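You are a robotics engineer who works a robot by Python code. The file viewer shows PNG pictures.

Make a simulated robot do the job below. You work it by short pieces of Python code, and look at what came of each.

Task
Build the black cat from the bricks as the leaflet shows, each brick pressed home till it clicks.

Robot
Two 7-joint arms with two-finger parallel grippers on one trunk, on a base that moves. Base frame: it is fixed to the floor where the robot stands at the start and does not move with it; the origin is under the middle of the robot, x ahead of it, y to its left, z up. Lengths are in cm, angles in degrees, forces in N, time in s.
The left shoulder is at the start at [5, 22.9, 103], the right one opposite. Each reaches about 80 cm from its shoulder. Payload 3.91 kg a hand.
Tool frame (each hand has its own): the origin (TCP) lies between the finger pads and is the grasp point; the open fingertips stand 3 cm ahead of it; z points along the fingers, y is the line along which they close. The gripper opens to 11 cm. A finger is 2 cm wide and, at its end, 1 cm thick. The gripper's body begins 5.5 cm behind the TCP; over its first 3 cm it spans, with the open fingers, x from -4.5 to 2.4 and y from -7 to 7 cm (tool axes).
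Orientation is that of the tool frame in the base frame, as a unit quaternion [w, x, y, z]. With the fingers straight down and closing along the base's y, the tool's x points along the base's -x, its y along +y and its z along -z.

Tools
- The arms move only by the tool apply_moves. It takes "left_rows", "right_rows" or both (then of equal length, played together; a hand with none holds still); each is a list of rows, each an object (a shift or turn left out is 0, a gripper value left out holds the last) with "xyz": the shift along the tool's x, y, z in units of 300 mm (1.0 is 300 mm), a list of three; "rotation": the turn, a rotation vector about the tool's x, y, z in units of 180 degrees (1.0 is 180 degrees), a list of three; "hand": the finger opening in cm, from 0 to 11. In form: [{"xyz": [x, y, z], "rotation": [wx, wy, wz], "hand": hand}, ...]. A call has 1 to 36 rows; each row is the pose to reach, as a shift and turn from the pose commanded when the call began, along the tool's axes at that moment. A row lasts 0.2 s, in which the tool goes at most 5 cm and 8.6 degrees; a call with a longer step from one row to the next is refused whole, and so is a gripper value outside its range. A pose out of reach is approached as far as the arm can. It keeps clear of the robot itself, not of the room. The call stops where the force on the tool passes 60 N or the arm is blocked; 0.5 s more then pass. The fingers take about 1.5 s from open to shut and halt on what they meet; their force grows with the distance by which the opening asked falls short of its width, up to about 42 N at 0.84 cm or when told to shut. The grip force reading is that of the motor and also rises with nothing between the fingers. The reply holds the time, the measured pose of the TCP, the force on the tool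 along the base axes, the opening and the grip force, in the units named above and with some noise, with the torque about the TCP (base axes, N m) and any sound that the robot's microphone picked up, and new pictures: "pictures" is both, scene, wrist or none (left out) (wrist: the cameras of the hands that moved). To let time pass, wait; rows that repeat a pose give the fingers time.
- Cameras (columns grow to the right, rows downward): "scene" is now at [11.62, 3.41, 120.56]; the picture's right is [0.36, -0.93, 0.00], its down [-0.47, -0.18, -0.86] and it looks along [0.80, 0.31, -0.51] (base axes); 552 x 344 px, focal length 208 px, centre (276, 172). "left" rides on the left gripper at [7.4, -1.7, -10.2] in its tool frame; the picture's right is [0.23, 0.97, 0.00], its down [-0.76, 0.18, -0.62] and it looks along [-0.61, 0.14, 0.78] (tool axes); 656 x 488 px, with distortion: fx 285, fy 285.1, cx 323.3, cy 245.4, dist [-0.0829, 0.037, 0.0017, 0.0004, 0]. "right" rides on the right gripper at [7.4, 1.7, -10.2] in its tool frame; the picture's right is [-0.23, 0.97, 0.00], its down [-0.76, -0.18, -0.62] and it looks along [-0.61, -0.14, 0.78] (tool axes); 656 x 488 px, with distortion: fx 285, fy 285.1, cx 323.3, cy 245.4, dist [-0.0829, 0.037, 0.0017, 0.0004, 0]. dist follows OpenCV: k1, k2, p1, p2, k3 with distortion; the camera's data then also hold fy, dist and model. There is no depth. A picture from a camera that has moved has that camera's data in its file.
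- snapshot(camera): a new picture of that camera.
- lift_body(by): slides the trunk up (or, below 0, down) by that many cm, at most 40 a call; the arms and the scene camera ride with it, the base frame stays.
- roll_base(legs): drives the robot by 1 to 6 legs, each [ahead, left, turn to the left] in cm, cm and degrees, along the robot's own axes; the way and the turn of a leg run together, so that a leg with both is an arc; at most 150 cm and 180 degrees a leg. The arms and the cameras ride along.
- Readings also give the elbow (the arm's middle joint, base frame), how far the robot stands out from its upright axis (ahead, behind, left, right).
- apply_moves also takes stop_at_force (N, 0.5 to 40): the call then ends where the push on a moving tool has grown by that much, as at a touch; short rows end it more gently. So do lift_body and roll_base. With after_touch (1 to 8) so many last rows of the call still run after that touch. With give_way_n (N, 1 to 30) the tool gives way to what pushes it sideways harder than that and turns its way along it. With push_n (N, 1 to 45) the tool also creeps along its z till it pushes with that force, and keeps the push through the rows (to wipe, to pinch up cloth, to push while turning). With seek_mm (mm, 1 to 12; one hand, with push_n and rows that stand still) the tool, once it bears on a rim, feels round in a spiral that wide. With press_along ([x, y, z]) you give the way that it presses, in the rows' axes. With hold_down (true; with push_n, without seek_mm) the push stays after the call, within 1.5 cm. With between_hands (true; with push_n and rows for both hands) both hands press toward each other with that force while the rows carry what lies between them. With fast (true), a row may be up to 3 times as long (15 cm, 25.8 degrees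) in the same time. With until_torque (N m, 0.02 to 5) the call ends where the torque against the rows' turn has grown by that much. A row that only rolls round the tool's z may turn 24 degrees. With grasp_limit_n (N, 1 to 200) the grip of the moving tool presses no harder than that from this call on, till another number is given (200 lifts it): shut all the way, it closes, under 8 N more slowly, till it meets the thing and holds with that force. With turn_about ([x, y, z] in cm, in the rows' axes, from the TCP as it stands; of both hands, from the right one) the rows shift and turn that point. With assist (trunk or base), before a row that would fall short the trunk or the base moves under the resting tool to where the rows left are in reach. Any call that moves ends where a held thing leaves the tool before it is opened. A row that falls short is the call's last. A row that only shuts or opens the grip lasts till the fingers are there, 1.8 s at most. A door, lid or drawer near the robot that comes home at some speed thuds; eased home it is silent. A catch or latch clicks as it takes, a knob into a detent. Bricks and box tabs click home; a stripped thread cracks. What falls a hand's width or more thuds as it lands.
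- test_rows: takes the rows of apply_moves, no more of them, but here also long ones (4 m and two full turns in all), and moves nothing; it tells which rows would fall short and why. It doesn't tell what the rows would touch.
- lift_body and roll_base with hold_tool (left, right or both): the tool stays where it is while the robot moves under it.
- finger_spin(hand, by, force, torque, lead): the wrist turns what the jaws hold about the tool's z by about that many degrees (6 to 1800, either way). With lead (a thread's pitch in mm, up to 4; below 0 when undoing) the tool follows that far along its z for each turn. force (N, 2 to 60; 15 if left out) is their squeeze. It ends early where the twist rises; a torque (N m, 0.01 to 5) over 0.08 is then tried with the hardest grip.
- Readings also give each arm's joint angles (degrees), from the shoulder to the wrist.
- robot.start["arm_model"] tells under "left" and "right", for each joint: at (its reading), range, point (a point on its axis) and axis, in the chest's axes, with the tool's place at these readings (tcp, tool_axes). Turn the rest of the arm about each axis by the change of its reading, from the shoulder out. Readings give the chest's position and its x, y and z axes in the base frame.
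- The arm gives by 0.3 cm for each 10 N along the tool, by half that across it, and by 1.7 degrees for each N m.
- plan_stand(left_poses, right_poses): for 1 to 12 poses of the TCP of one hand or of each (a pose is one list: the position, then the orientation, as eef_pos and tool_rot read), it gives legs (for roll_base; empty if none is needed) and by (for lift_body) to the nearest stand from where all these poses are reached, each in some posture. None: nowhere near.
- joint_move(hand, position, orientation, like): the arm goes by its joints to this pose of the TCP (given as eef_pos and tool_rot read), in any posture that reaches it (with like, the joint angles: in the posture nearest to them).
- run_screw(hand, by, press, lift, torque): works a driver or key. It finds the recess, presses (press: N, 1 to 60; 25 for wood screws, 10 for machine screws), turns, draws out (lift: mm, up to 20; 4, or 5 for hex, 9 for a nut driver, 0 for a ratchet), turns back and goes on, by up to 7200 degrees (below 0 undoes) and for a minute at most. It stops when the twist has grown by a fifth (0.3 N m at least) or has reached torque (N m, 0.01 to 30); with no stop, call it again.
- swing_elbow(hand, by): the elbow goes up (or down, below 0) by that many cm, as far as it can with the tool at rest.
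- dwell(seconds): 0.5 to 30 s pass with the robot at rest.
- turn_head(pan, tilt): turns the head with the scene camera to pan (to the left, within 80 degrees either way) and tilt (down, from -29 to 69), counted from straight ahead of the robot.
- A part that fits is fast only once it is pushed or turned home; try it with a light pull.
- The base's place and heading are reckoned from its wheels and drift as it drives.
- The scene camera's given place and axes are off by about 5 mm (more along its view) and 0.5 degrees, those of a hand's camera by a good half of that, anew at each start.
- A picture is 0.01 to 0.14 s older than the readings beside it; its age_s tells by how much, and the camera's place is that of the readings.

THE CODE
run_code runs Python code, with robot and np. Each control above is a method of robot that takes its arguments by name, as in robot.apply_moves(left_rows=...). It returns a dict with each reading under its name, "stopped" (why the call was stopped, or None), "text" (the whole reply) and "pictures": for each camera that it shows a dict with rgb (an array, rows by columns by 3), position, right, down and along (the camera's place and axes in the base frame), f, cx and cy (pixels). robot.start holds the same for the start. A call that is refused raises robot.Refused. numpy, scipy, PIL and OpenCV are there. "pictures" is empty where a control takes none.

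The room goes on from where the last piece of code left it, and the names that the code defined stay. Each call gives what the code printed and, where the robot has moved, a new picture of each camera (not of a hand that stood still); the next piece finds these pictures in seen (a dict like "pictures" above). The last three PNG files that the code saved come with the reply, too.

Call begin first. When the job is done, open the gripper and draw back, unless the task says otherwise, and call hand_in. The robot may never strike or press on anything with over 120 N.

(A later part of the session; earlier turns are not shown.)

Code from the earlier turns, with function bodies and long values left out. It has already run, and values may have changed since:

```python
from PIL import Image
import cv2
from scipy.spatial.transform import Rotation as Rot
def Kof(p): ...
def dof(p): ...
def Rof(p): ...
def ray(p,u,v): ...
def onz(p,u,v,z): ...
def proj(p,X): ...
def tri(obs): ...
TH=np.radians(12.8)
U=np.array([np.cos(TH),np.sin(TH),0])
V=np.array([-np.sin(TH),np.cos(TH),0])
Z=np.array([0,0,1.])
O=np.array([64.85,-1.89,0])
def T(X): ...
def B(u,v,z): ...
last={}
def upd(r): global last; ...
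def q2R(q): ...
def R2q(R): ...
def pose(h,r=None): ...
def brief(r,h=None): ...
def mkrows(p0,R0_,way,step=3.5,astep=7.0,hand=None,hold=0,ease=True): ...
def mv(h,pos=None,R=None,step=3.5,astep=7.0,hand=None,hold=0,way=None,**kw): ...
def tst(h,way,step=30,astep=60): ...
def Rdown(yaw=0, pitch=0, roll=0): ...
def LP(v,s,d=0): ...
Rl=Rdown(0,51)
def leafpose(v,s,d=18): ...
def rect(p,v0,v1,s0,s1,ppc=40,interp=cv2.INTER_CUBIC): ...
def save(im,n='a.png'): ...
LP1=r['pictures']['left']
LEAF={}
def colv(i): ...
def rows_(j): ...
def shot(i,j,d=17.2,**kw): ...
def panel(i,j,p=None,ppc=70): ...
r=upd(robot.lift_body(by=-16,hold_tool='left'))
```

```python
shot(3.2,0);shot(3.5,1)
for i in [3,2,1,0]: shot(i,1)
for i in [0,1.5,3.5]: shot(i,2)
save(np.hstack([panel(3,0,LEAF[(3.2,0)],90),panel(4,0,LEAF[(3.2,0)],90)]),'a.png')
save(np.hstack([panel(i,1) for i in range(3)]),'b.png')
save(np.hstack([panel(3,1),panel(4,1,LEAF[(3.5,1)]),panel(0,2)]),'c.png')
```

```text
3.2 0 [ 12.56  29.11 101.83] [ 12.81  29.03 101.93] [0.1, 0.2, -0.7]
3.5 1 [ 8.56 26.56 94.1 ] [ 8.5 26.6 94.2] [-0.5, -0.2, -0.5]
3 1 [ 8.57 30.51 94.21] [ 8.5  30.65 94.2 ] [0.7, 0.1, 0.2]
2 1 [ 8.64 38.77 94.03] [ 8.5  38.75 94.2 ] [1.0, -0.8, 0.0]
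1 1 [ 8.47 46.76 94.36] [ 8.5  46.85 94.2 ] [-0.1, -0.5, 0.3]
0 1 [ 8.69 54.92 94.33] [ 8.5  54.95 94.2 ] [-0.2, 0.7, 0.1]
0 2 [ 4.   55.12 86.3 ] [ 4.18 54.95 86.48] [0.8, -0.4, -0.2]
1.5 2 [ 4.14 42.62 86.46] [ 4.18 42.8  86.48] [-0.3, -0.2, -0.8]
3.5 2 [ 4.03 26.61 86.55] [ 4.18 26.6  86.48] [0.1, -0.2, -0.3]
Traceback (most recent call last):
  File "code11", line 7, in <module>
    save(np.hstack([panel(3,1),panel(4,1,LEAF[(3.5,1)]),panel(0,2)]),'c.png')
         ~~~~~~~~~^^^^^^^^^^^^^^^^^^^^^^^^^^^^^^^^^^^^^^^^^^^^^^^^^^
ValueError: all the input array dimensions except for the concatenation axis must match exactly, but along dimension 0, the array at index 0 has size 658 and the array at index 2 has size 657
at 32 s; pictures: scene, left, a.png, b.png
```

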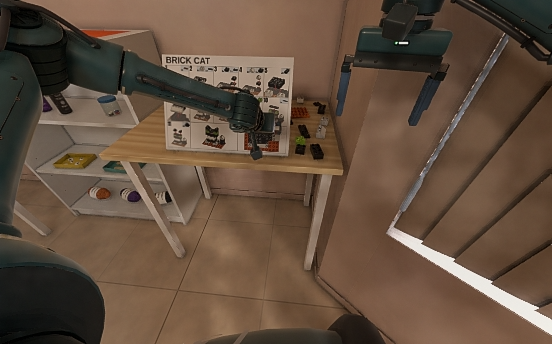

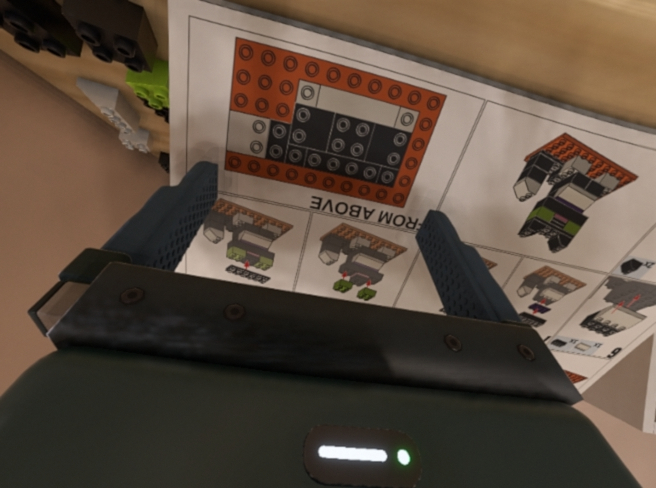

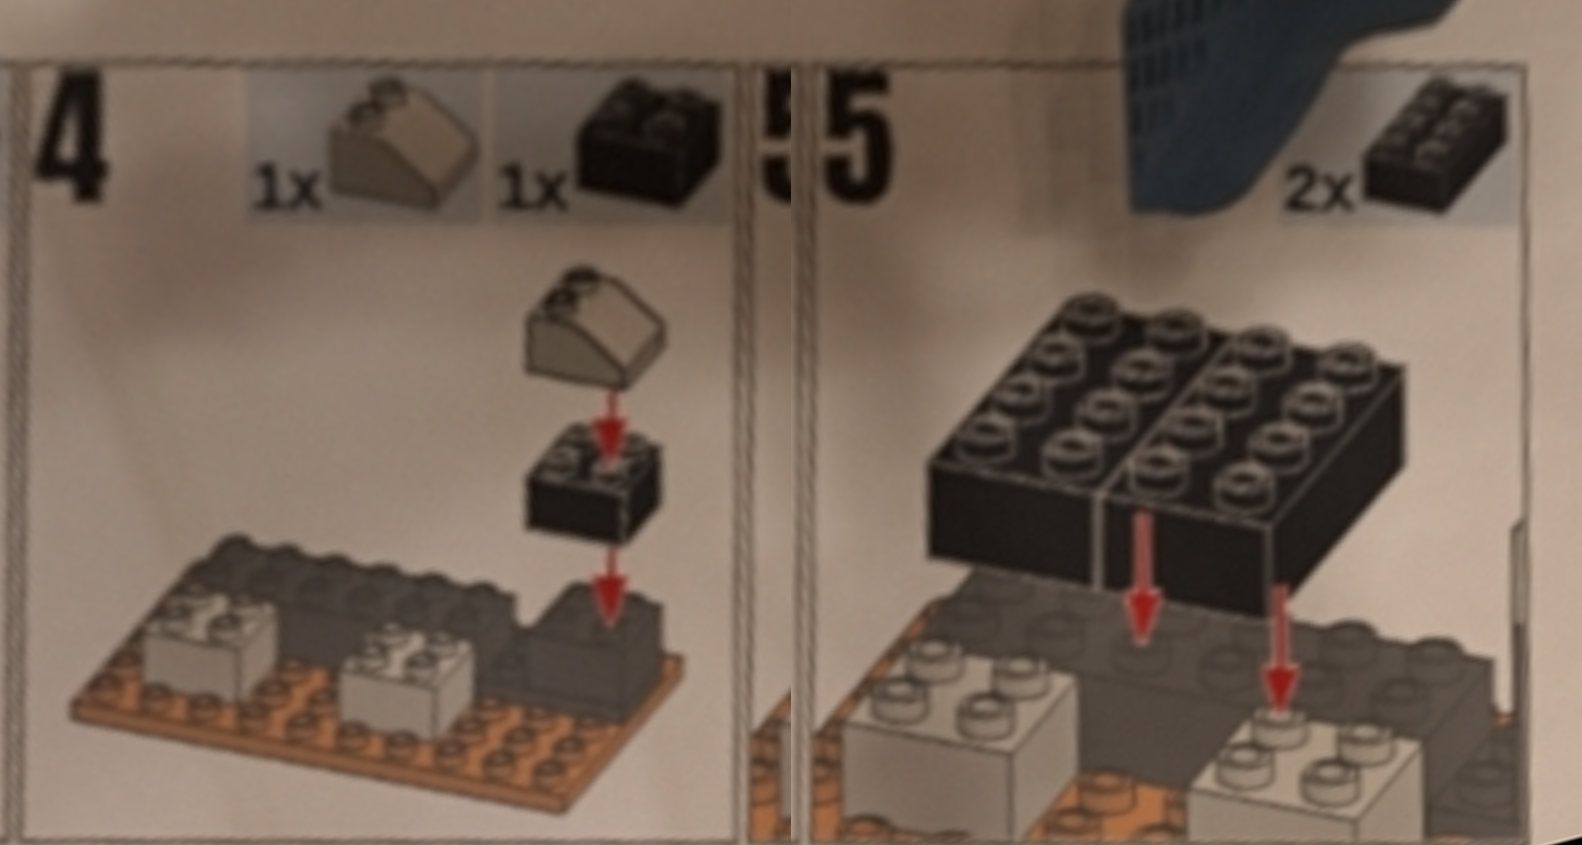

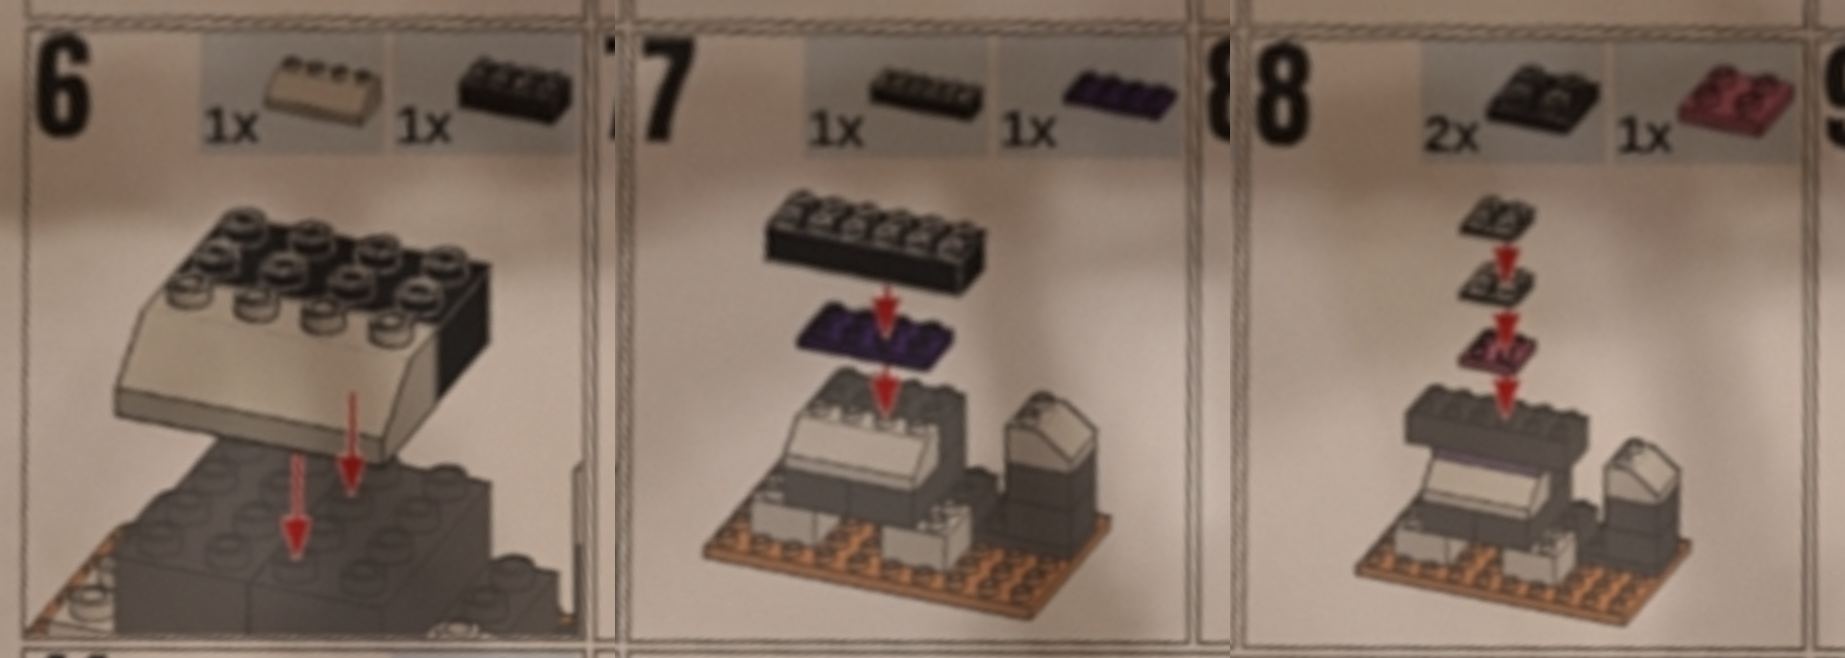

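```python
def hs(l):
    h=min(i.shape[0] for i in l); return np.hstack([i[:h] for i in l])
def vs(l):
    w=min(i.shape[1] for i in l); return np.vstack([i[:,:w] for i in l])
def gam(im,g=0.7): return (255*(np.clip(im,0,255)/255.)**g).astype(np.uint8)
save(gam(hs([panel(3,1),panel(4,1,LEAF[(3.5,1)]),panel(0,2)])),'a.png')
save(gam(panel(1.5,2,ppc=110)),'b.png')
save(gam(rect(LEAF[(3.5,2)],34.5,17.5,10,0,80)),'c.png')
```

```text
at 32 s; pictures: a.png, b.png, c.png
```

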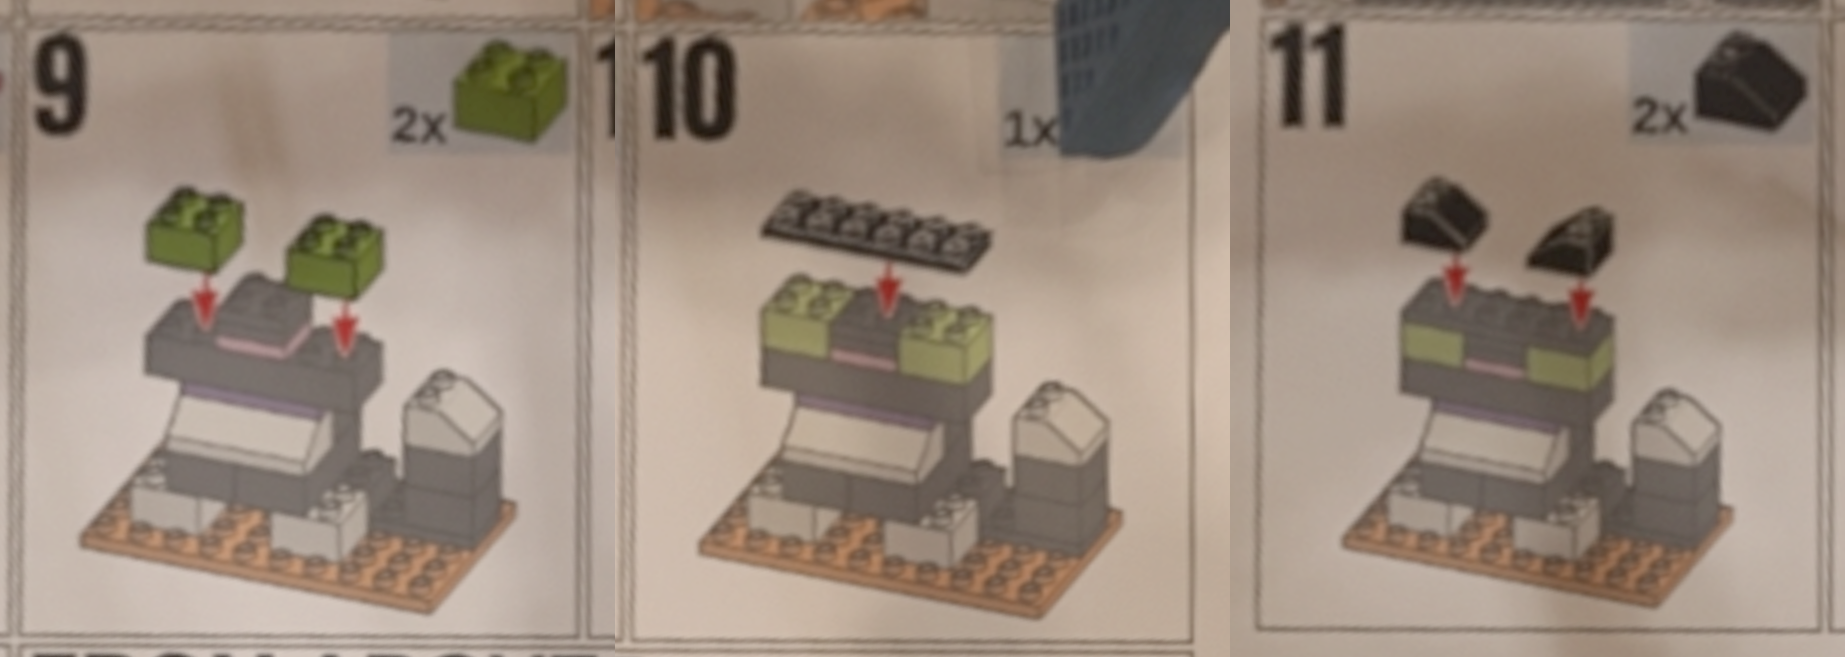

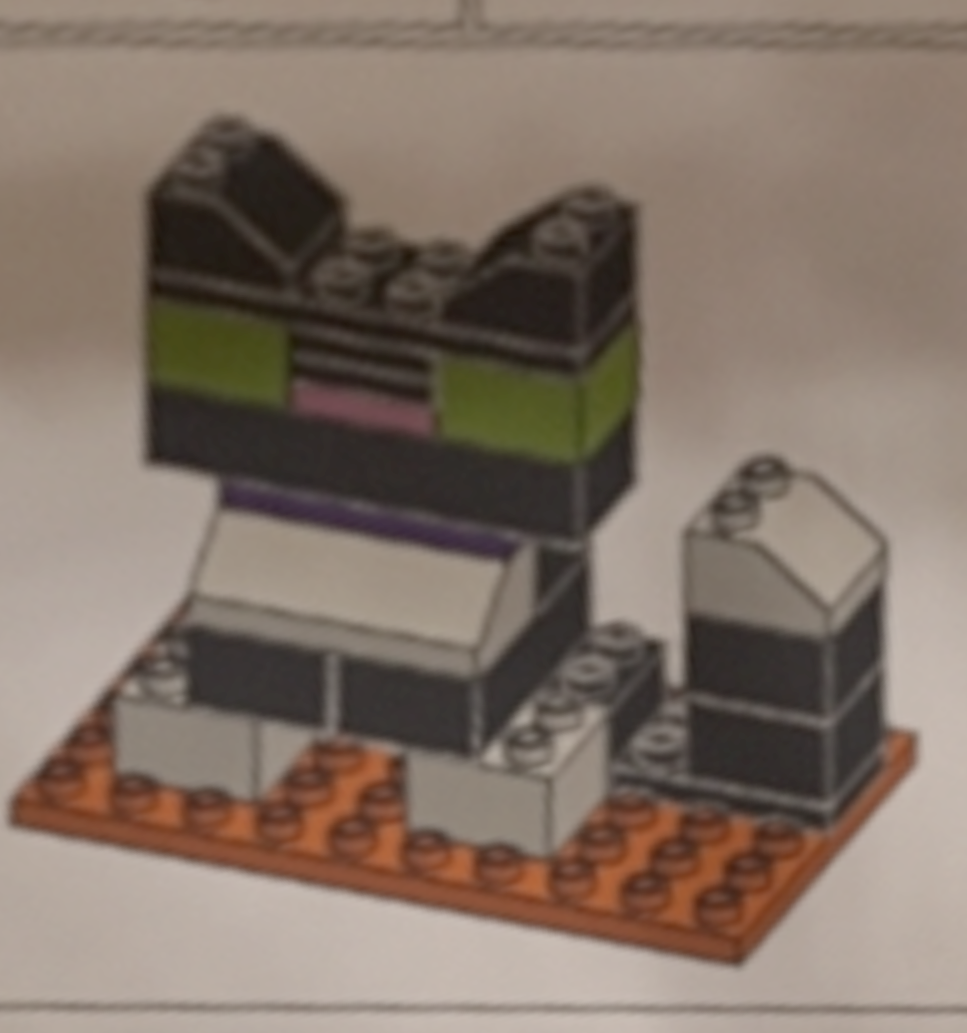

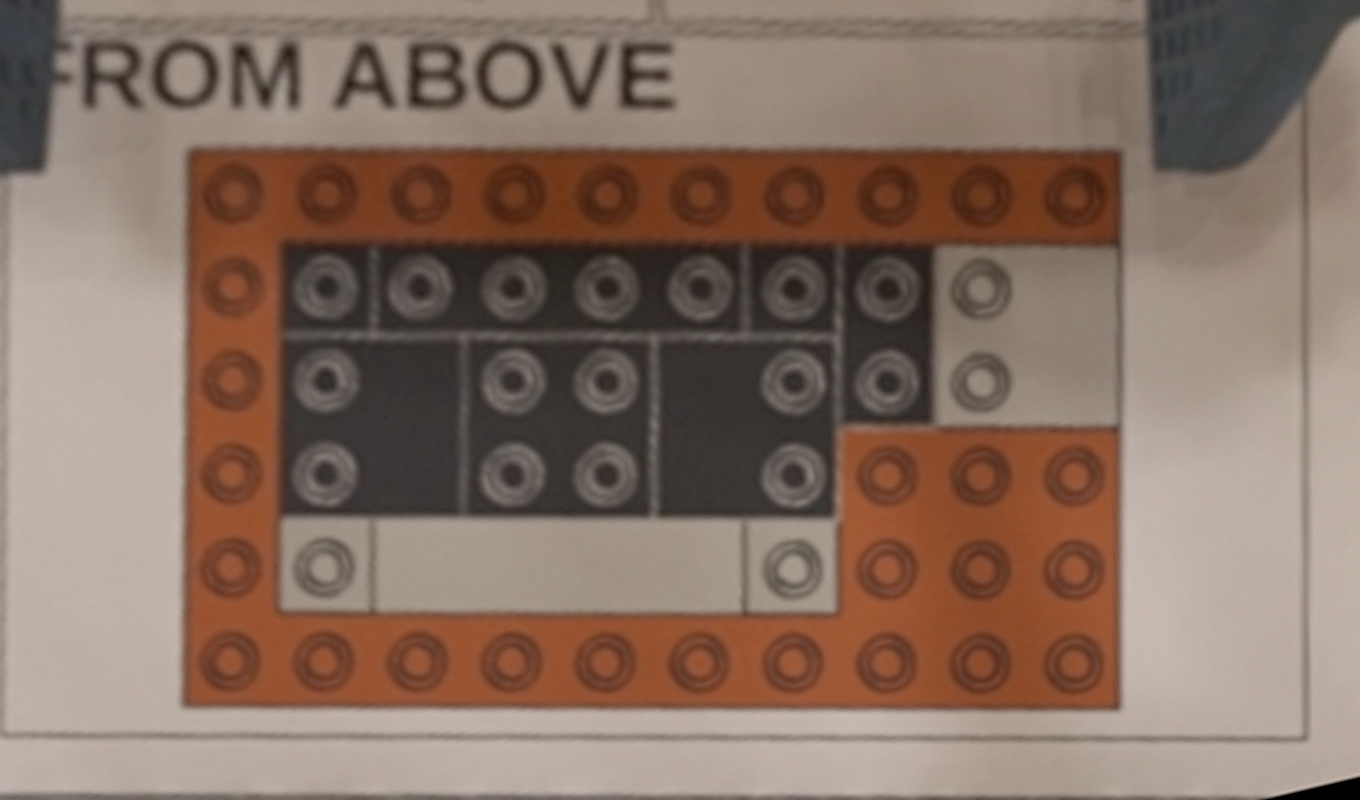

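```python
r=mv('left',B(-10,40,98),Rdown(0,20)); 
r=upd(robot.lift_body(by=12))
print(tst('left',[(B(-8,40,100),Rdown(0,-45))]))
r=mv('left',B(-8,40,100),Rdown(0,-45),pictures='wrist'); brief(r)
print(r['text'])
```

```text
left hand would fall short: row 2 (row 2: joint 1, 2 at its end (1 is at the shoulder); short by 1.0 cm and 7.0 degrees; another posture of the arm reaches the last pose; with assist the robot looks for a place from which the rows are in reach)
left pos [ 47.99  35.34 101.13] T [ -8.19  40.04 101.13] F [1.4, -0.1, -0.6] M [-0.04, 0.0, 0.03] w 10.98 gf 0.1 elb [-24.94  47.54 122.09]
right pos [ 49.27  -3.22 115.1 ] T [-15.49   2.15 115.1 ] F [0.3, -0.1, 1.1] M [0.03, 0.0, 0.02] w 11.01 gf 0.0 elb [-34.64 -16.97 121.85]
t: 37.9
left_eef_pos: [47.99, 35.34, 101.13]
left_tool_rot: [-0.326, -0.106, 0.939, -0.037]
left_force: [1.4, -0.1, -0.6]
left_moment: [-0.04, 0.0, 0.03]
left_gripper_width: 10.98
left_grasp_force: 0.1
left_joint angles: [-66.6, 146.4, 40.0, 52.3, 140.5, -112.5, 18.9]
left_elbow: [30.0, 38.94, 122.09]
left hand out of reach, approached as far as the arm can: row 10 (row 10: joint 1, 2 at its end (1 is at the shoulder); short by 1.1 cm and 7.0 degrees)
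right_eef_pos: [49.27, -3.22, 115.1]
right_tool_rot: [-0.001, 0.0, 1.0, 0.001]
right_force: [0.3, -0.1, 1.1]
right_moment: [0.03, 0.0, 0.02]
right_gripper_width: 11.01
right_grasp_force: 0.0
right_joint angles: [105.6, 9.9, -73.1, 67.5, -82.4, 113.7, -118.5]
right_elbow: [34.83, -26.11, 121.85]
left joints allow a turn about the tool's z of: [190.0, -150.0]
trunk travel left (down, up): [-35.0, 15.3]
robot x, y, heading: [0.27, -0.24, -0.0]
stands out: [64.3, 29.5, 46.1, 33.4]
chest position: [-0.0, 0.03, 112.82]
chest axes: [[1.0, 0.0, 0.0001], [0.0, 1.0, -0.0001], [-0.0001, 0.0001, 1.0]]
head pan, tilt: [17.9, 40.1]
at 38 s; pictures: scene, right, left
```

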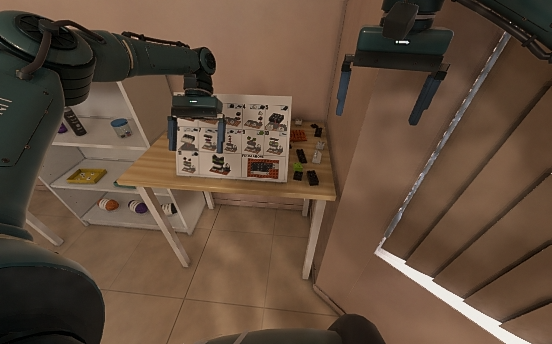

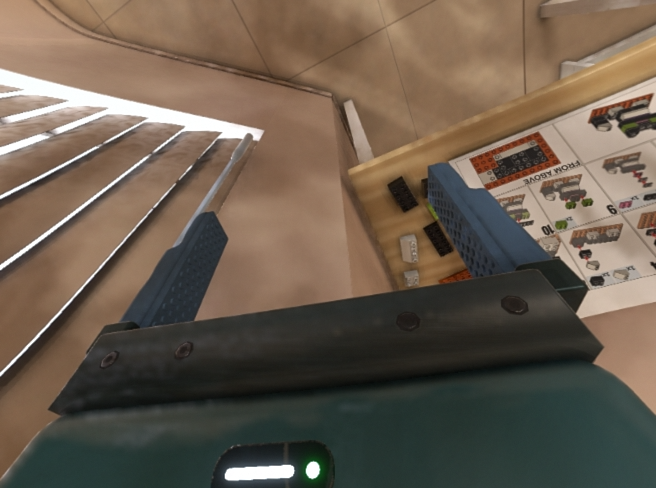

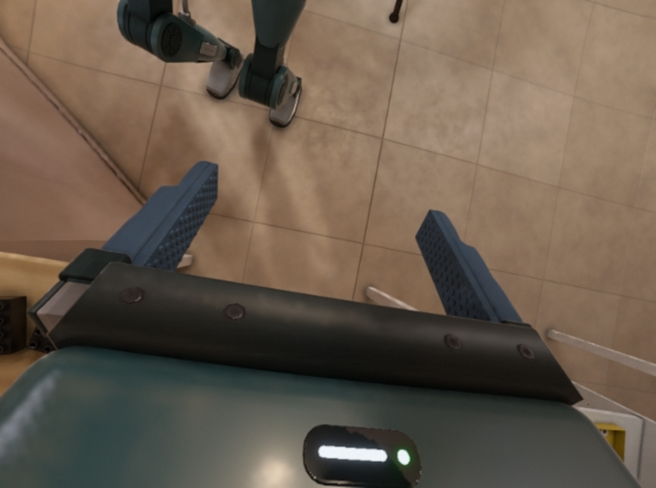

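```python
from scipy.optimize import least_squares
AM=robot.start['arm_model']
def fk(h,q,full=False):
    m=AM[h]; R=np.eye(3); t=np.zeros(3); pts=[]
    for i in range(7):
        a=np.array(m['axis'][i]);a=a/np.linalg.norm(a); p=np.array(m['point'][i])
        pts.append(R@p+t)
        Ri=cv2.Rodrigues(a*np.radians(q[i]-m['at'][i]))[0]
        t=t+R@(p-Ri@p); R=R@Ri
    tcp=R@np.array(m['tcp'])+t; Rt=R@np.array(m['tool_axes']).T
    return (tcp,Rt,np.array(pts)) if full else (tcp,Rt)
def chest(r=None):
    r=r or last; return np.array(r['chest position'],float),np.array(r['chest axes'],float).T
for h in ['left','right']:
    c,Rc=chest(); p,R=fk(h,last[h+'_joint angles']); print(c+Rc@p,pose(h)[0],np.degrees((Rot.from_matrix(Rc@R).inv()*pose(h)[1]).magnitude()))
def ik(h,pos,R,q0,ch=None,elb=None,w=0.02,margin=3):
    c,Rc=ch or chest(); pc=Rc.T@(np.array(pos)-c); Rg=Rc.T@R.as_matrix()
    rg=np.array(AM[h]['range']); lo=rg[:,0]+margin;hi=rg[:,1]-margin
    q0=np.clip(np.array(q0,float),lo+1e-3,hi-1e-3)
    def f(q):
        p,Rm,pts=fk(h,q,True)
        e=[p-pc,30*cv2.Rodrigues(Rg.T@Rm)[0][:,0],w*0.05*(q-q0)]
        if elb is not None: e.append(0.02*(c+Rc@pts[3]-elb))
        return np.concatenate(e)
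    s=least_squares(f,q0,bounds=(lo,hi),max_nfev=60)
    p,Rm,pts=fk(h,s.x,True)
    return s.x,np.linalg.norm(s.fun[:6]),pts@Rc.T+c
rng=np.random.default_rng(0)
def iks(h,pos,R,ch=None,n=20):
    rg=np.array(AM[h]['range']);out=[]
    for i in range(n):
        q,e,pts=ik(h,pos,R,rng.uniform(rg[:,0],rg[:,1]),ch)
        if e<0.2: out.append((np.min(np.minimum(q-rg[:,0],rg[:,1]-q)),q,pts))
    out.sort(key=lambda a:-a[0]); return out
for m,q,pts in iks('left',B(-12,55,100),Rdown(0,-60))[:8]: print(round(m),q,T(pts[3]))
print()
for m,q,pts in iks('left',B(-12,55,100),Rdown(0,0))[:8]: print(round(m),q,T(pts[3]))
```

```text
[ 47.9   35.37 100.99] [ 47.99  35.34 101.13] 0.0745386668695749
[ 49.37  -3.22 114.95] [ 49.27  -3.22 115.1 ] 0.18150061978108942

23 [-40.14 102.1   42.86  93.    99.32 -91.58  23.97] [-40.2   65.38 117.85]
22 [128.34  -1.32 123.01  93.01  48.08  63.42 123.18] [-28.27  32.86 131.22]
16 [-19.49 131.11  -6.75  92.99 131.87 -63.48  10.39] [-39.26  58.48 131.2 ]
13 [  87.08   80.94  -75.53   92.99   90.14 -101.59   24.81] [-39.52  65.51 112.97]
4 [  80.86   -6.33   68.37   93.    -81.42 -110.82  -70.56] [-23.24  29.12 108.62]
3 [145.04  14.58 144.    93.01  12.58  51.27 147.46] [-33.01  42.13 136.24]
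3 [145.04  14.58 144.    93.01  12.57  51.26 147.46] [-33.01  42.13 136.25]
3 [  49.07   74.34  -28.32   93.    -99.77  112.   -156.12] [-38.35  64.51 108.07]
at 38 s; pictures: none, as the robot has not moved
```

```python
r=mv('left',B(-14,58,100),Rdown(0,0))
print(r['left_joint angles'], [l for l in r['text'].split('\n') if 'allow' in l])
for y in [-150,150]:
    print(y,tst('left',[(B(-14,58,100),Rdown(y/2,0)),(B(-14,58,100),Rdown(y,0))]))
```

```text
[-21.0, 96.5, 26.2, 95.3, 96.4, -94.1, 21.2] ["left joints allow a turn about the tool's z of: [190.0, -150.0]"]
-150 every row is in reach
150 every row is in reach
at 39 s; pictures: scene, left
```

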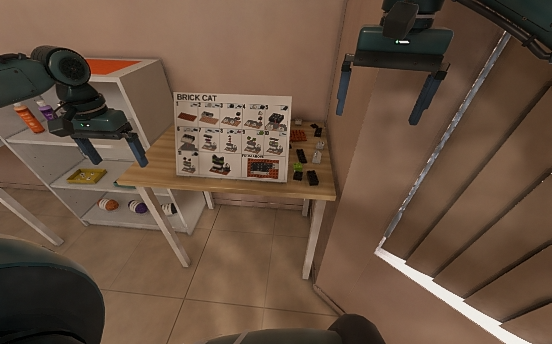

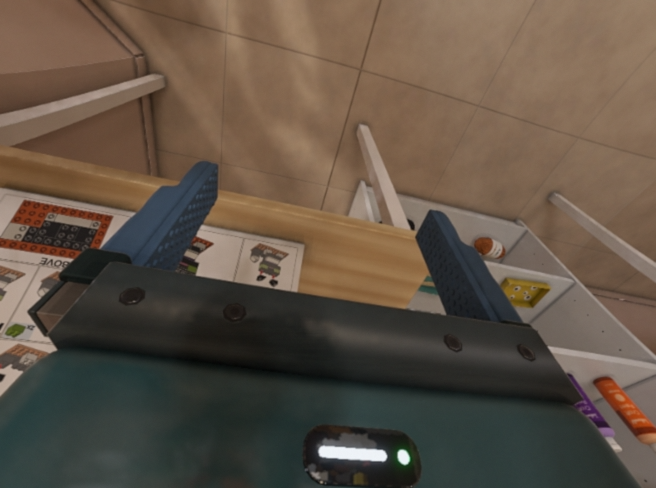

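```python
w=[(np.array([25,62,92.]),Rdown(-60,5)),(np.array([14,62,85.]),Rdown(-110,25))]
print(tst('left',w))
r=mv('left',way=w,pictures='wrist');brief(r,'left')
LB=r['pictures']['left']; save(cv2.resize(LB['rgb'][::-1,::-1],None,fx=2,fy=2,interpolation=cv2.INTER_CUBIC))
```

```text
every row is in reach
left pos [13.72 62.13 85.17] T [-35.68  73.76  85.17] F [0.3, -0.6, 0.0] M [-0.03, 0.02, -0.03] w 10.98 gf 0.0 elb [-58.55  65.67 101.67]
at 43 s; pictures: scene, left, a.png
```

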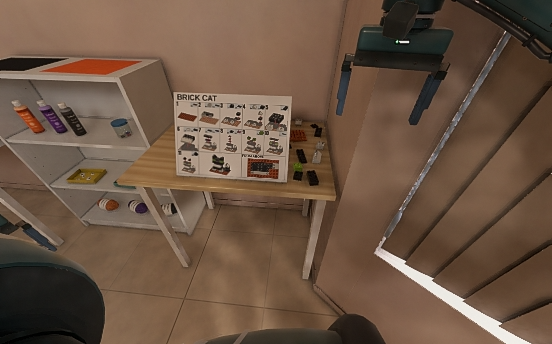

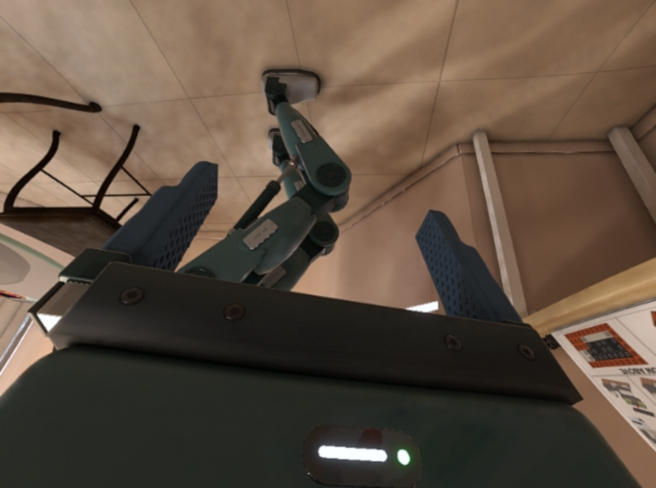

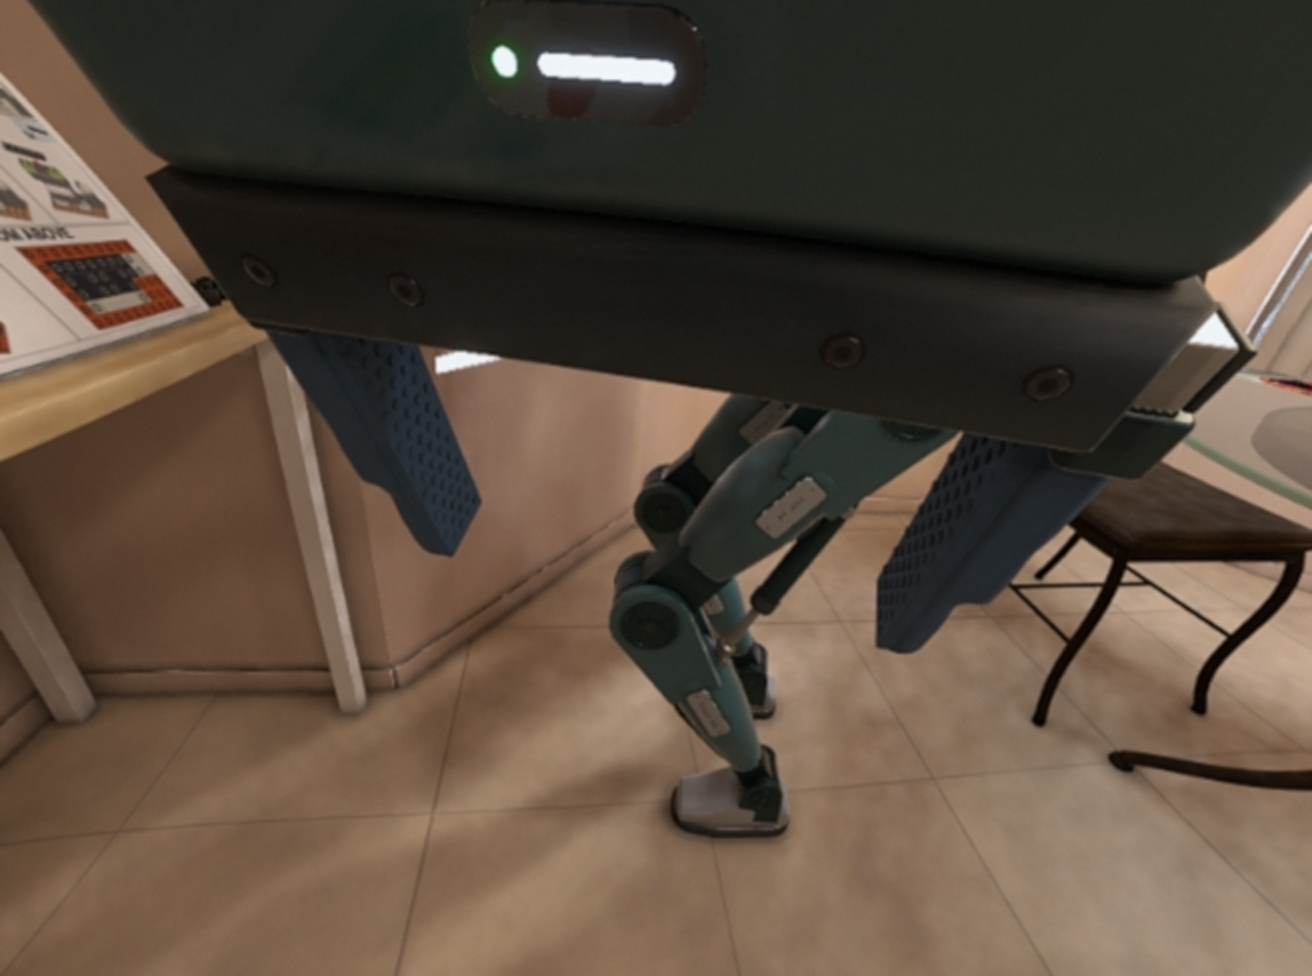

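```python
w=[(np.array([20,52,100.]),Rdown(-110,65))]
print(tst('left',w))
for m,q,pts in iks('left',*w[0])[:4]: print(round(m),q,pts[3])
w=[(np.array([35,48,100.]),Rdown(-135,60))]
print(tst('left',w))
```

```text
left hand would fall short: row 1 (row 1: joint 1, 6 at its end (1 is at the shoulder); short by 10.0 cm and 21.0 degrees; another posture of the arm reaches the last pose; with assist the robot looks for a place from which the rows are in reach)
4 [-39.74 133.51 -58.49  79.4   20.58 110.71  -0.14] [ 18.67  46.56 127.64]
3 [ 51.22 108.69 -77.02  79.4  -23.01 111.82  52.14] [ -1.02  52.89 118.26]
3 [136.3   44.82 120.37  79.41  23.28 111.94  -3.44] [ 20.08  45.98 127.16]
3 [136.13  44.74 120.31  79.41  23.41 112.    -3.59] [ 20.15  45.95 127.14]
left hand would fall short: row 1 (row 1: joint 5, 6 at its end (1 is at the shoulder); short by 0.8 cm and 1.0 degrees; another posture of the arm reaches the last pose; with assist the robot looks for a place from which the rows are in reach)
at 43 s; pictures: scene
```

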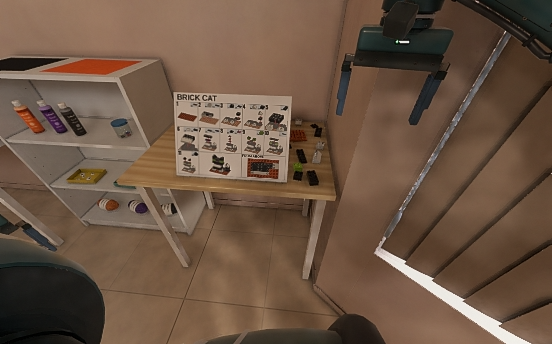

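```python
w=[(np.array([30,52,98.]),Rdown(-125,52))]
print(tst('left',w))
r=mv('left',way=w,pictures='wrist');brief(r,'left')
LB2=r['pictures']['left']
im=cv2.resize(LB2['rgb'],None,fx=2,fy=2,interpolation=cv2.INTER_CUBIC)
for x in [0,10,20]:
  for y in [0]:
    for z in range(40,120,10):
        uv=proj(LB2,[x,y,z])[0]*2+0.5; cv2.circle(im,tuple(int(a) for a in uv),3,(255,255,0) if z!=80 else (255,0,0),-1)
save(gam(im[::-1,::-1]))
```

```text
every row is in reach
left pos [30.24 51.89 98.04] T [-21.84  60.11  98.04] F [-0.4, -1.7, -0.4] M [0.0, -0.02, 0.0] w 10.98 gf 0.1 elb [-42.12  66.72 115.25]
at 46 s; pictures: scene, left, a.png
```

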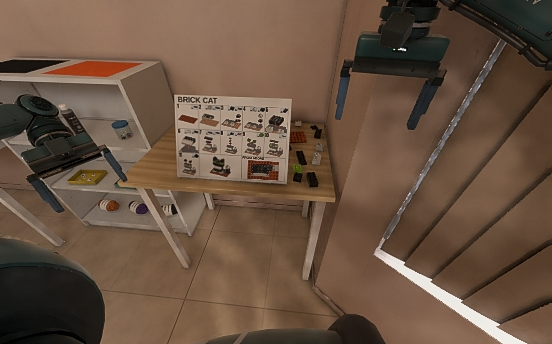

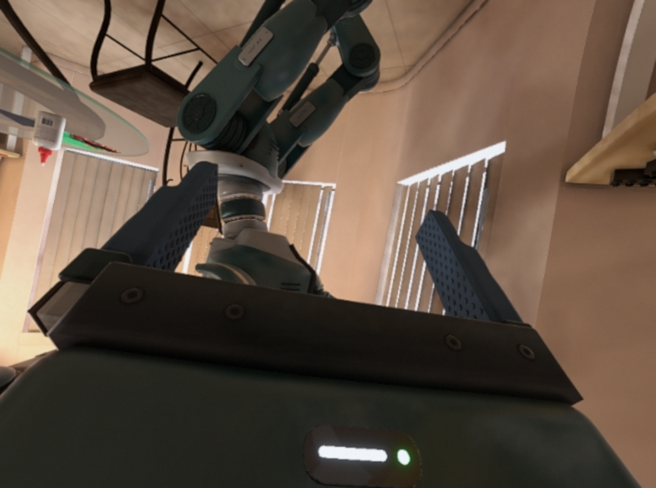

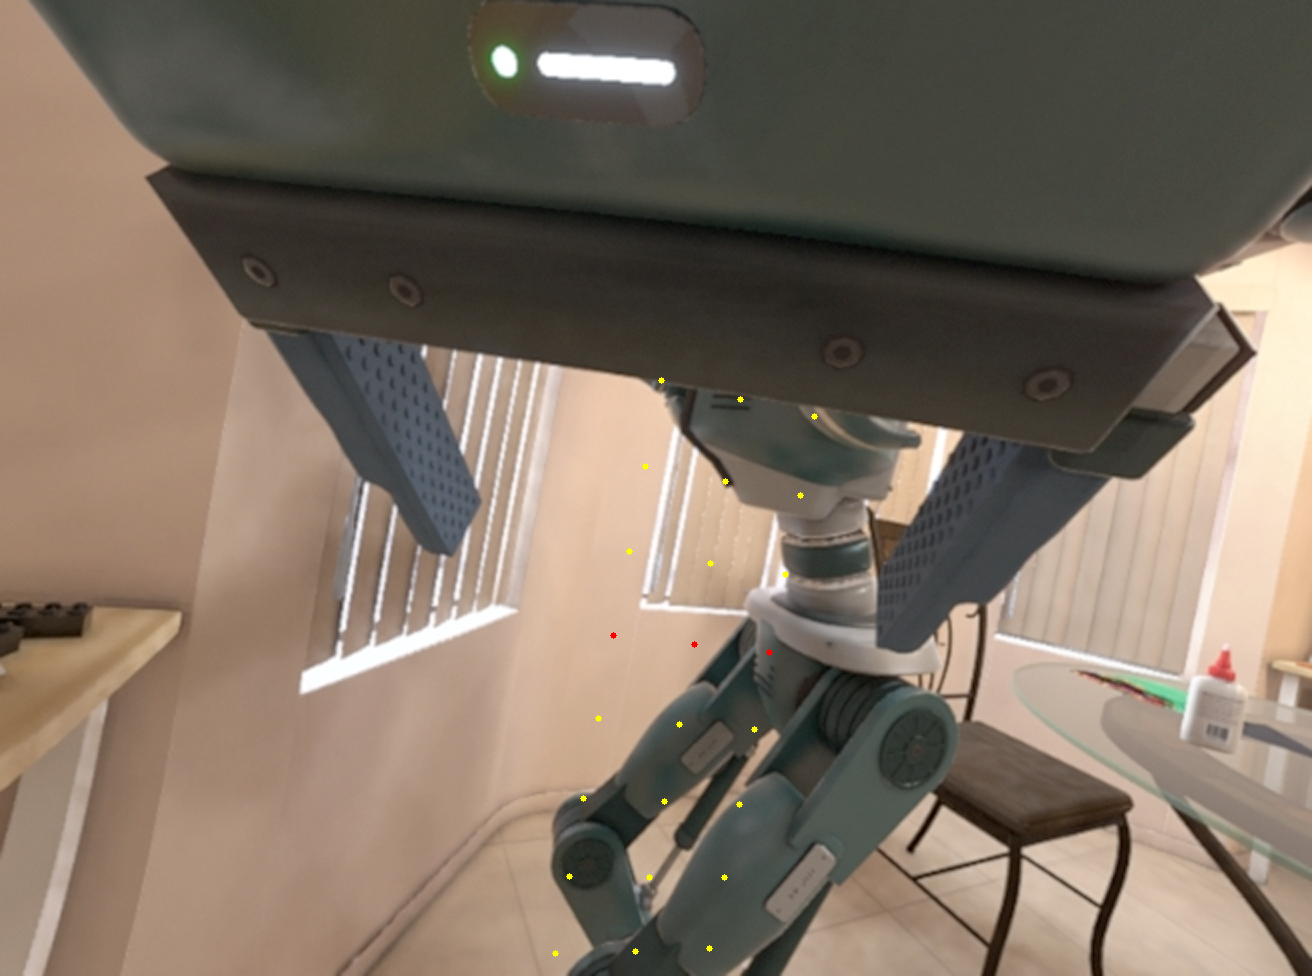

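```python
for uv in [(95,107),(135,127),(56,133)]: print(onz(LB,*uv,0))
r=mv('left',np.array([33,38,106.]),Rdown(-13,0))
r=upd(robot.lift_body(by=13)); brief(r); print(r['stands out'],r['chest position'])
def base():
    x,y,h=last['robot x, y, heading']; return T([x,y,0])[:2],h-np.degrees(TH)
def goto(u,v,hd,**kw):
    x,y,h=last['robot x, y, heading']
    d=B(u,v,0)[:2]-[x,y]; a=np.radians(h)
    dh=hd+np.degrees(TH)-h
    legs=[]
    if abs(dh)>0.7:
        legs.append([0,0,dh]); a+=np.radians(dh)
    legs.append([float(d[0]*np.cos(a)+d[1]*np.sin(a)),float(-d[0]*np.sin(a)+d[1]*np.cos(a)),0])
    r=upd(robot.roll_base(legs=legs,**kw)); print('base',base(),r['stopped']); return r
r=goto(-38,40,0); brief(r); print(r['text'])
```

```text
[-83.59  -8.61   0.  ]
[-71.2  -17.03   0.  ]
[-113.55  -26.54    0.  ]
left pos [ 32.83  38.27 118.86] T [-22.33  46.26 118.86] F [0.6, 0.8, -0.5] M [-0.02, 0.01, 0.0] w 10.98 gf 0.0 elb [-42.61  66.72 129.37]
right pos [ 49.32  -3.23 128.05] T [-15.44   2.13 128.05] F [0.3, 0.0, -0.2] M [-0.02, -0.01, 0.0] w 11.01 gf 0.1 elb [-34.98 -17.27 134.94]
[54.0, 29.5, 60.0, 33.5] [0.03, -0.05, 126.52]
base (array([-38.05,  40.67]), np.float64(0.1999999999999993)) None
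left pos [ 42.22  73.71 119.15] T [ -5.32  78.73 119.15] F [0.3, -0.6, -0.7] M [0.03, -0.05, -0.03] w 10.98 gf 0.1 elb [-29.51  94.41 129.28]
right pos [ 67.54  37.24 128.18] T [ 11.29  37.56 128.18] F [-0.5, 0.4, -0.2] M [0.0, -0.01, -0.02] w 11.01 gf 0.1 elb [ -3.41  14.3  135.09]
t: 56.0
left_eef_pos: [42.22, 73.71, 119.15]
left_tool_rot: [0.003, -0.114, 0.993, -0.001]
left_force: [0.3, -0.6, -0.7]
left_moment: [0.03, -0.05, -0.03]
left_gripper_width: 10.98
left_grasp_force: 0.1
left_joint angles: [-37.9, 94.8, 59.0, 120.5, 104.3, -105.6, 36.1]
left_elbow: [15.16, 83.64, 129.28]
right_eef_pos: [67.54, 37.24, 128.18]
right_tool_rot: [0.0, -0.114, 0.994, 0.0]
right_force: [-0.5, 0.4, -0.2]
right_moment: [0.0, -0.01, -0.02]
right_gripper_width: 11.01
right_grasp_force: 0.1
right_joint angles: [104.9, 10.2, -73.1, 68.4, -82.8, 113.3, -118.1]
right_elbow: [58.36, 11.3, 135.09]
trunk travel left (down, up): [-48.6, 1.7]
robot x, y, heading: [18.74, 29.34, 13.0]
stands out: [53.9, 29.5, 59.9, 33.6]
chest position: [18.87, 29.24, 126.54]
chest axes: [[0.9742, 0.2255, 0.0006], [-0.2255, 0.9742, 0.0006], [-0.0004, -0.0007, 1.0]]
head pan, tilt: [17.9, 40.1]
at 56 s; pictures: scene, right, left
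```

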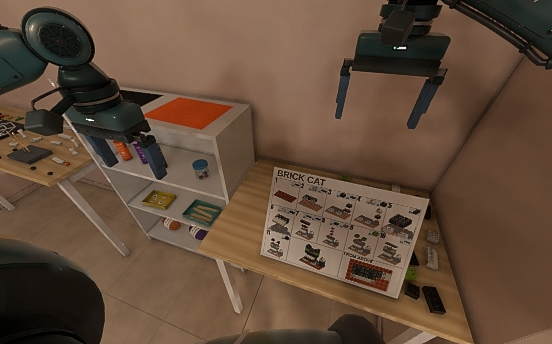

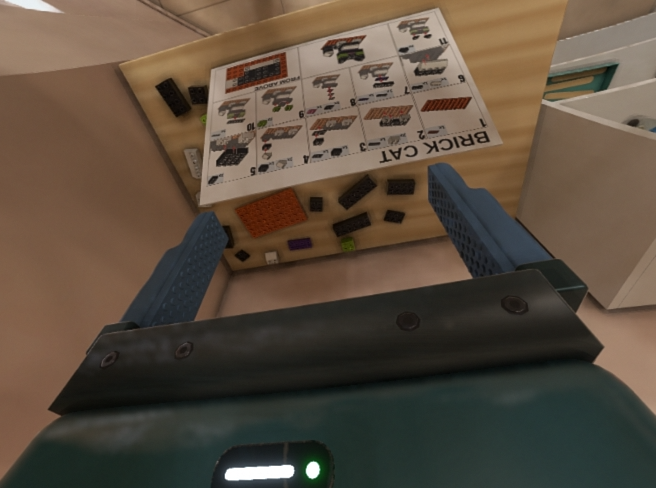

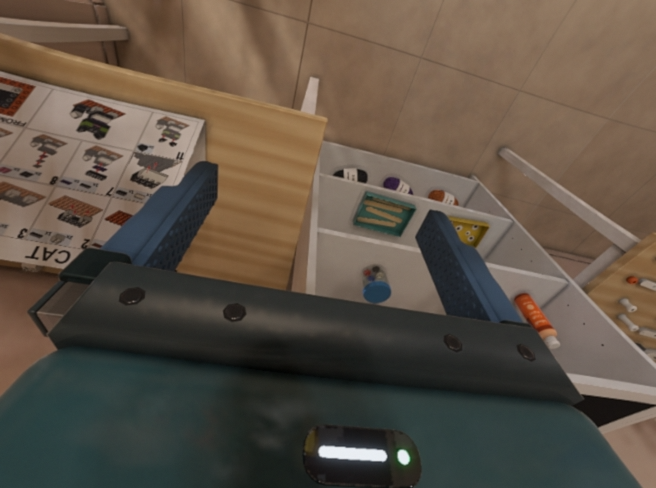

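```python
R2=seen['right'];L2=seen['left'];S2=seen['scene']
print(T(onz(R2,119,65,76)),T(onz(L2,327,121,76)),T(onz(S2,199,249,76)))
X,e=tri([(S2,216,141),(L2,304,296)]);print(T(X),e)
X,e=tri([(S2,216,141),(R2,544,100)]);print(T(X),e)
X,e=tri([(S2,251,106),(R2,610,309)]);print(T(X),e)
r=goto(-18,40,0); brief(r); print(r['t'])
```

```text
[ 0.2  -0.17 76.  ] [ 0.95 80.81 76.  ] [ 0.99 80.36 76.  ]
[ 21.02  80.99 104.01] [array([-3.6,  9.1]), array([-7.7, 21.4])]
[ 11.53  64.28 113.01] [array([27.7, 11.1]), array([127.7, -44.3])]
[ 55.83  82.24 105.55] [array([-0.3, -0.8]), array([-2.2, -1.5])]
base (array([-17.58,  39.43]), np.float64(-0.20000000000000107)) None
left pos [ 62.36  77.45 119.09] T [ 15.15  77.92 119.09] F [0.1, 0.3, 0.7] M [-0.03, 0.02, 0.03] w 10.98 gf 0.1 elb [ -9.09  93.48 129.03]
right pos [ 87.47  40.65 128.2 ] T [ 31.48  36.47 128.2 ] F [-0.3, 0.1, 0.3] M [-0.04, 0.0, -0.01] w 11.01 gf 0.0 elb [ 16.73  13.28 135.12]
58.0
at 58 s; pictures: scene, right, left
```

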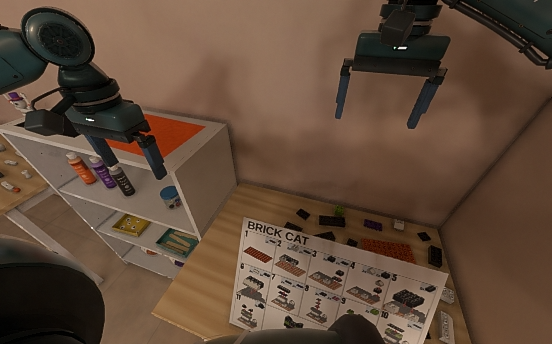

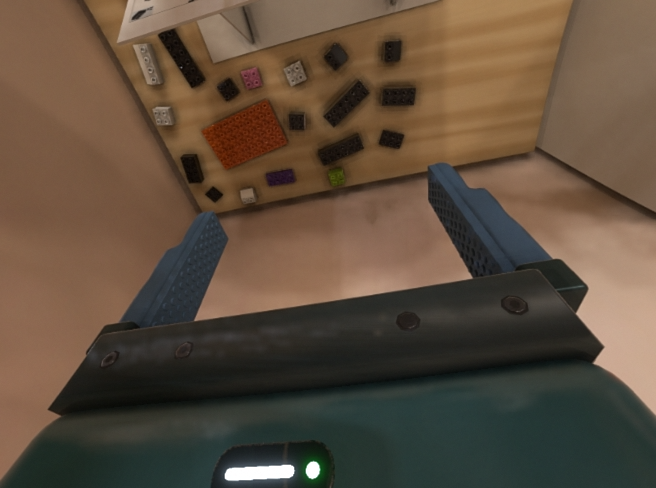

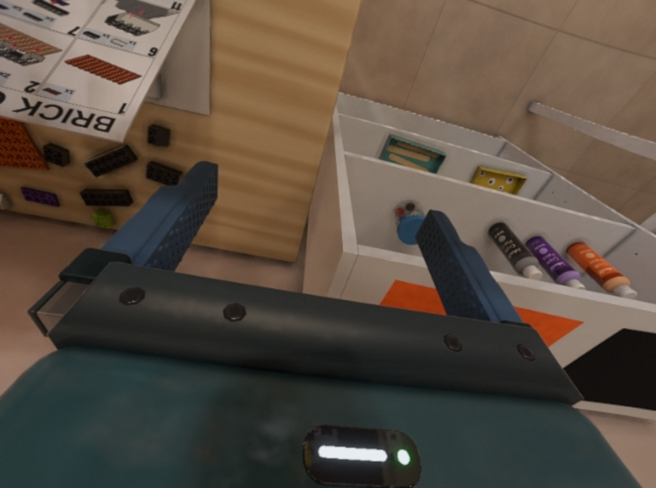

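```python
def ortho(p,u0,u1,v0,v1,z=76.,ppc=20,grid=5):
    # picture: up = +u, left = +v
    us=u1-(np.arange(int(round((u1-u0)*ppc)))+.5)/ppc; vs_=v1-(np.arange(int(round((v1-v0)*ppc)))+.5)/ppc
    VV,UU=np.meshgrid(vs_,us)
    X=O+UU.reshape(-1,1)*U+VV.reshape(-1,1)*V+z*Z
    uv=proj(p,X).astype(np.float32).reshape(VV.shape+(2,))
    im=gam(cv2.remap(p['rgb'],uv[...,0],uv[...,1],cv2.INTER_CUBIC),0.65).copy()
    if grid:
        for u in np.arange(np.ceil(u0/grid)*grid,u1,grid):
            y=int((u1-u)*ppc); cv2.line(im,(0,y),(8,y),(0,0,255),1); cv2.putText(im,'%g'%u,(10,y+4),0,0.45,(0,0,255),1)
            for v in np.arange(np.ceil(v0/grid)*grid,v1,grid): cv2.circle(im,(int((v1-v)*ppc),y),1,(0,0,255),-1)
        for v in np.arange(np.ceil(v0/grid)*grid,v1,grid):
            x=int((v1-v)*ppc); cv2.line(im,(x,0),(x,8),(0,0,255),1); cv2.putText(im,'%g'%v,(x-8,22),0,0.45,(0,0,255),1)
    return im
R3=seen['right']
w=[(B(38,38,106),Rdown(0,0))]
print(tst('right',w))
r=mv('right',way=w,pictures='wrist',hold=1); brief(r,'right'); print(r['right_joint angles'])
R4=r['pictures']['right']
save(ortho(R3,15,60,-5,65,77),'a.png');save(ortho(R4,15,60,-5,65,77),'b.png')
```

```text
every row is in reach
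right pos [ 93.35  43.55 106.24] T [ 37.86  38.   106.24] F [-0.3, -0.1, 0.5] M [0.0, 0.02, 0.01] w 11.01 gf 0.1 elb [ 18.24  15.26 125.91]
[88.7, 6.4, -90.6, 59.3, -90.7, 88.7, -127.2]
at 60 s; pictures: scene, right, a.png, b.png
```

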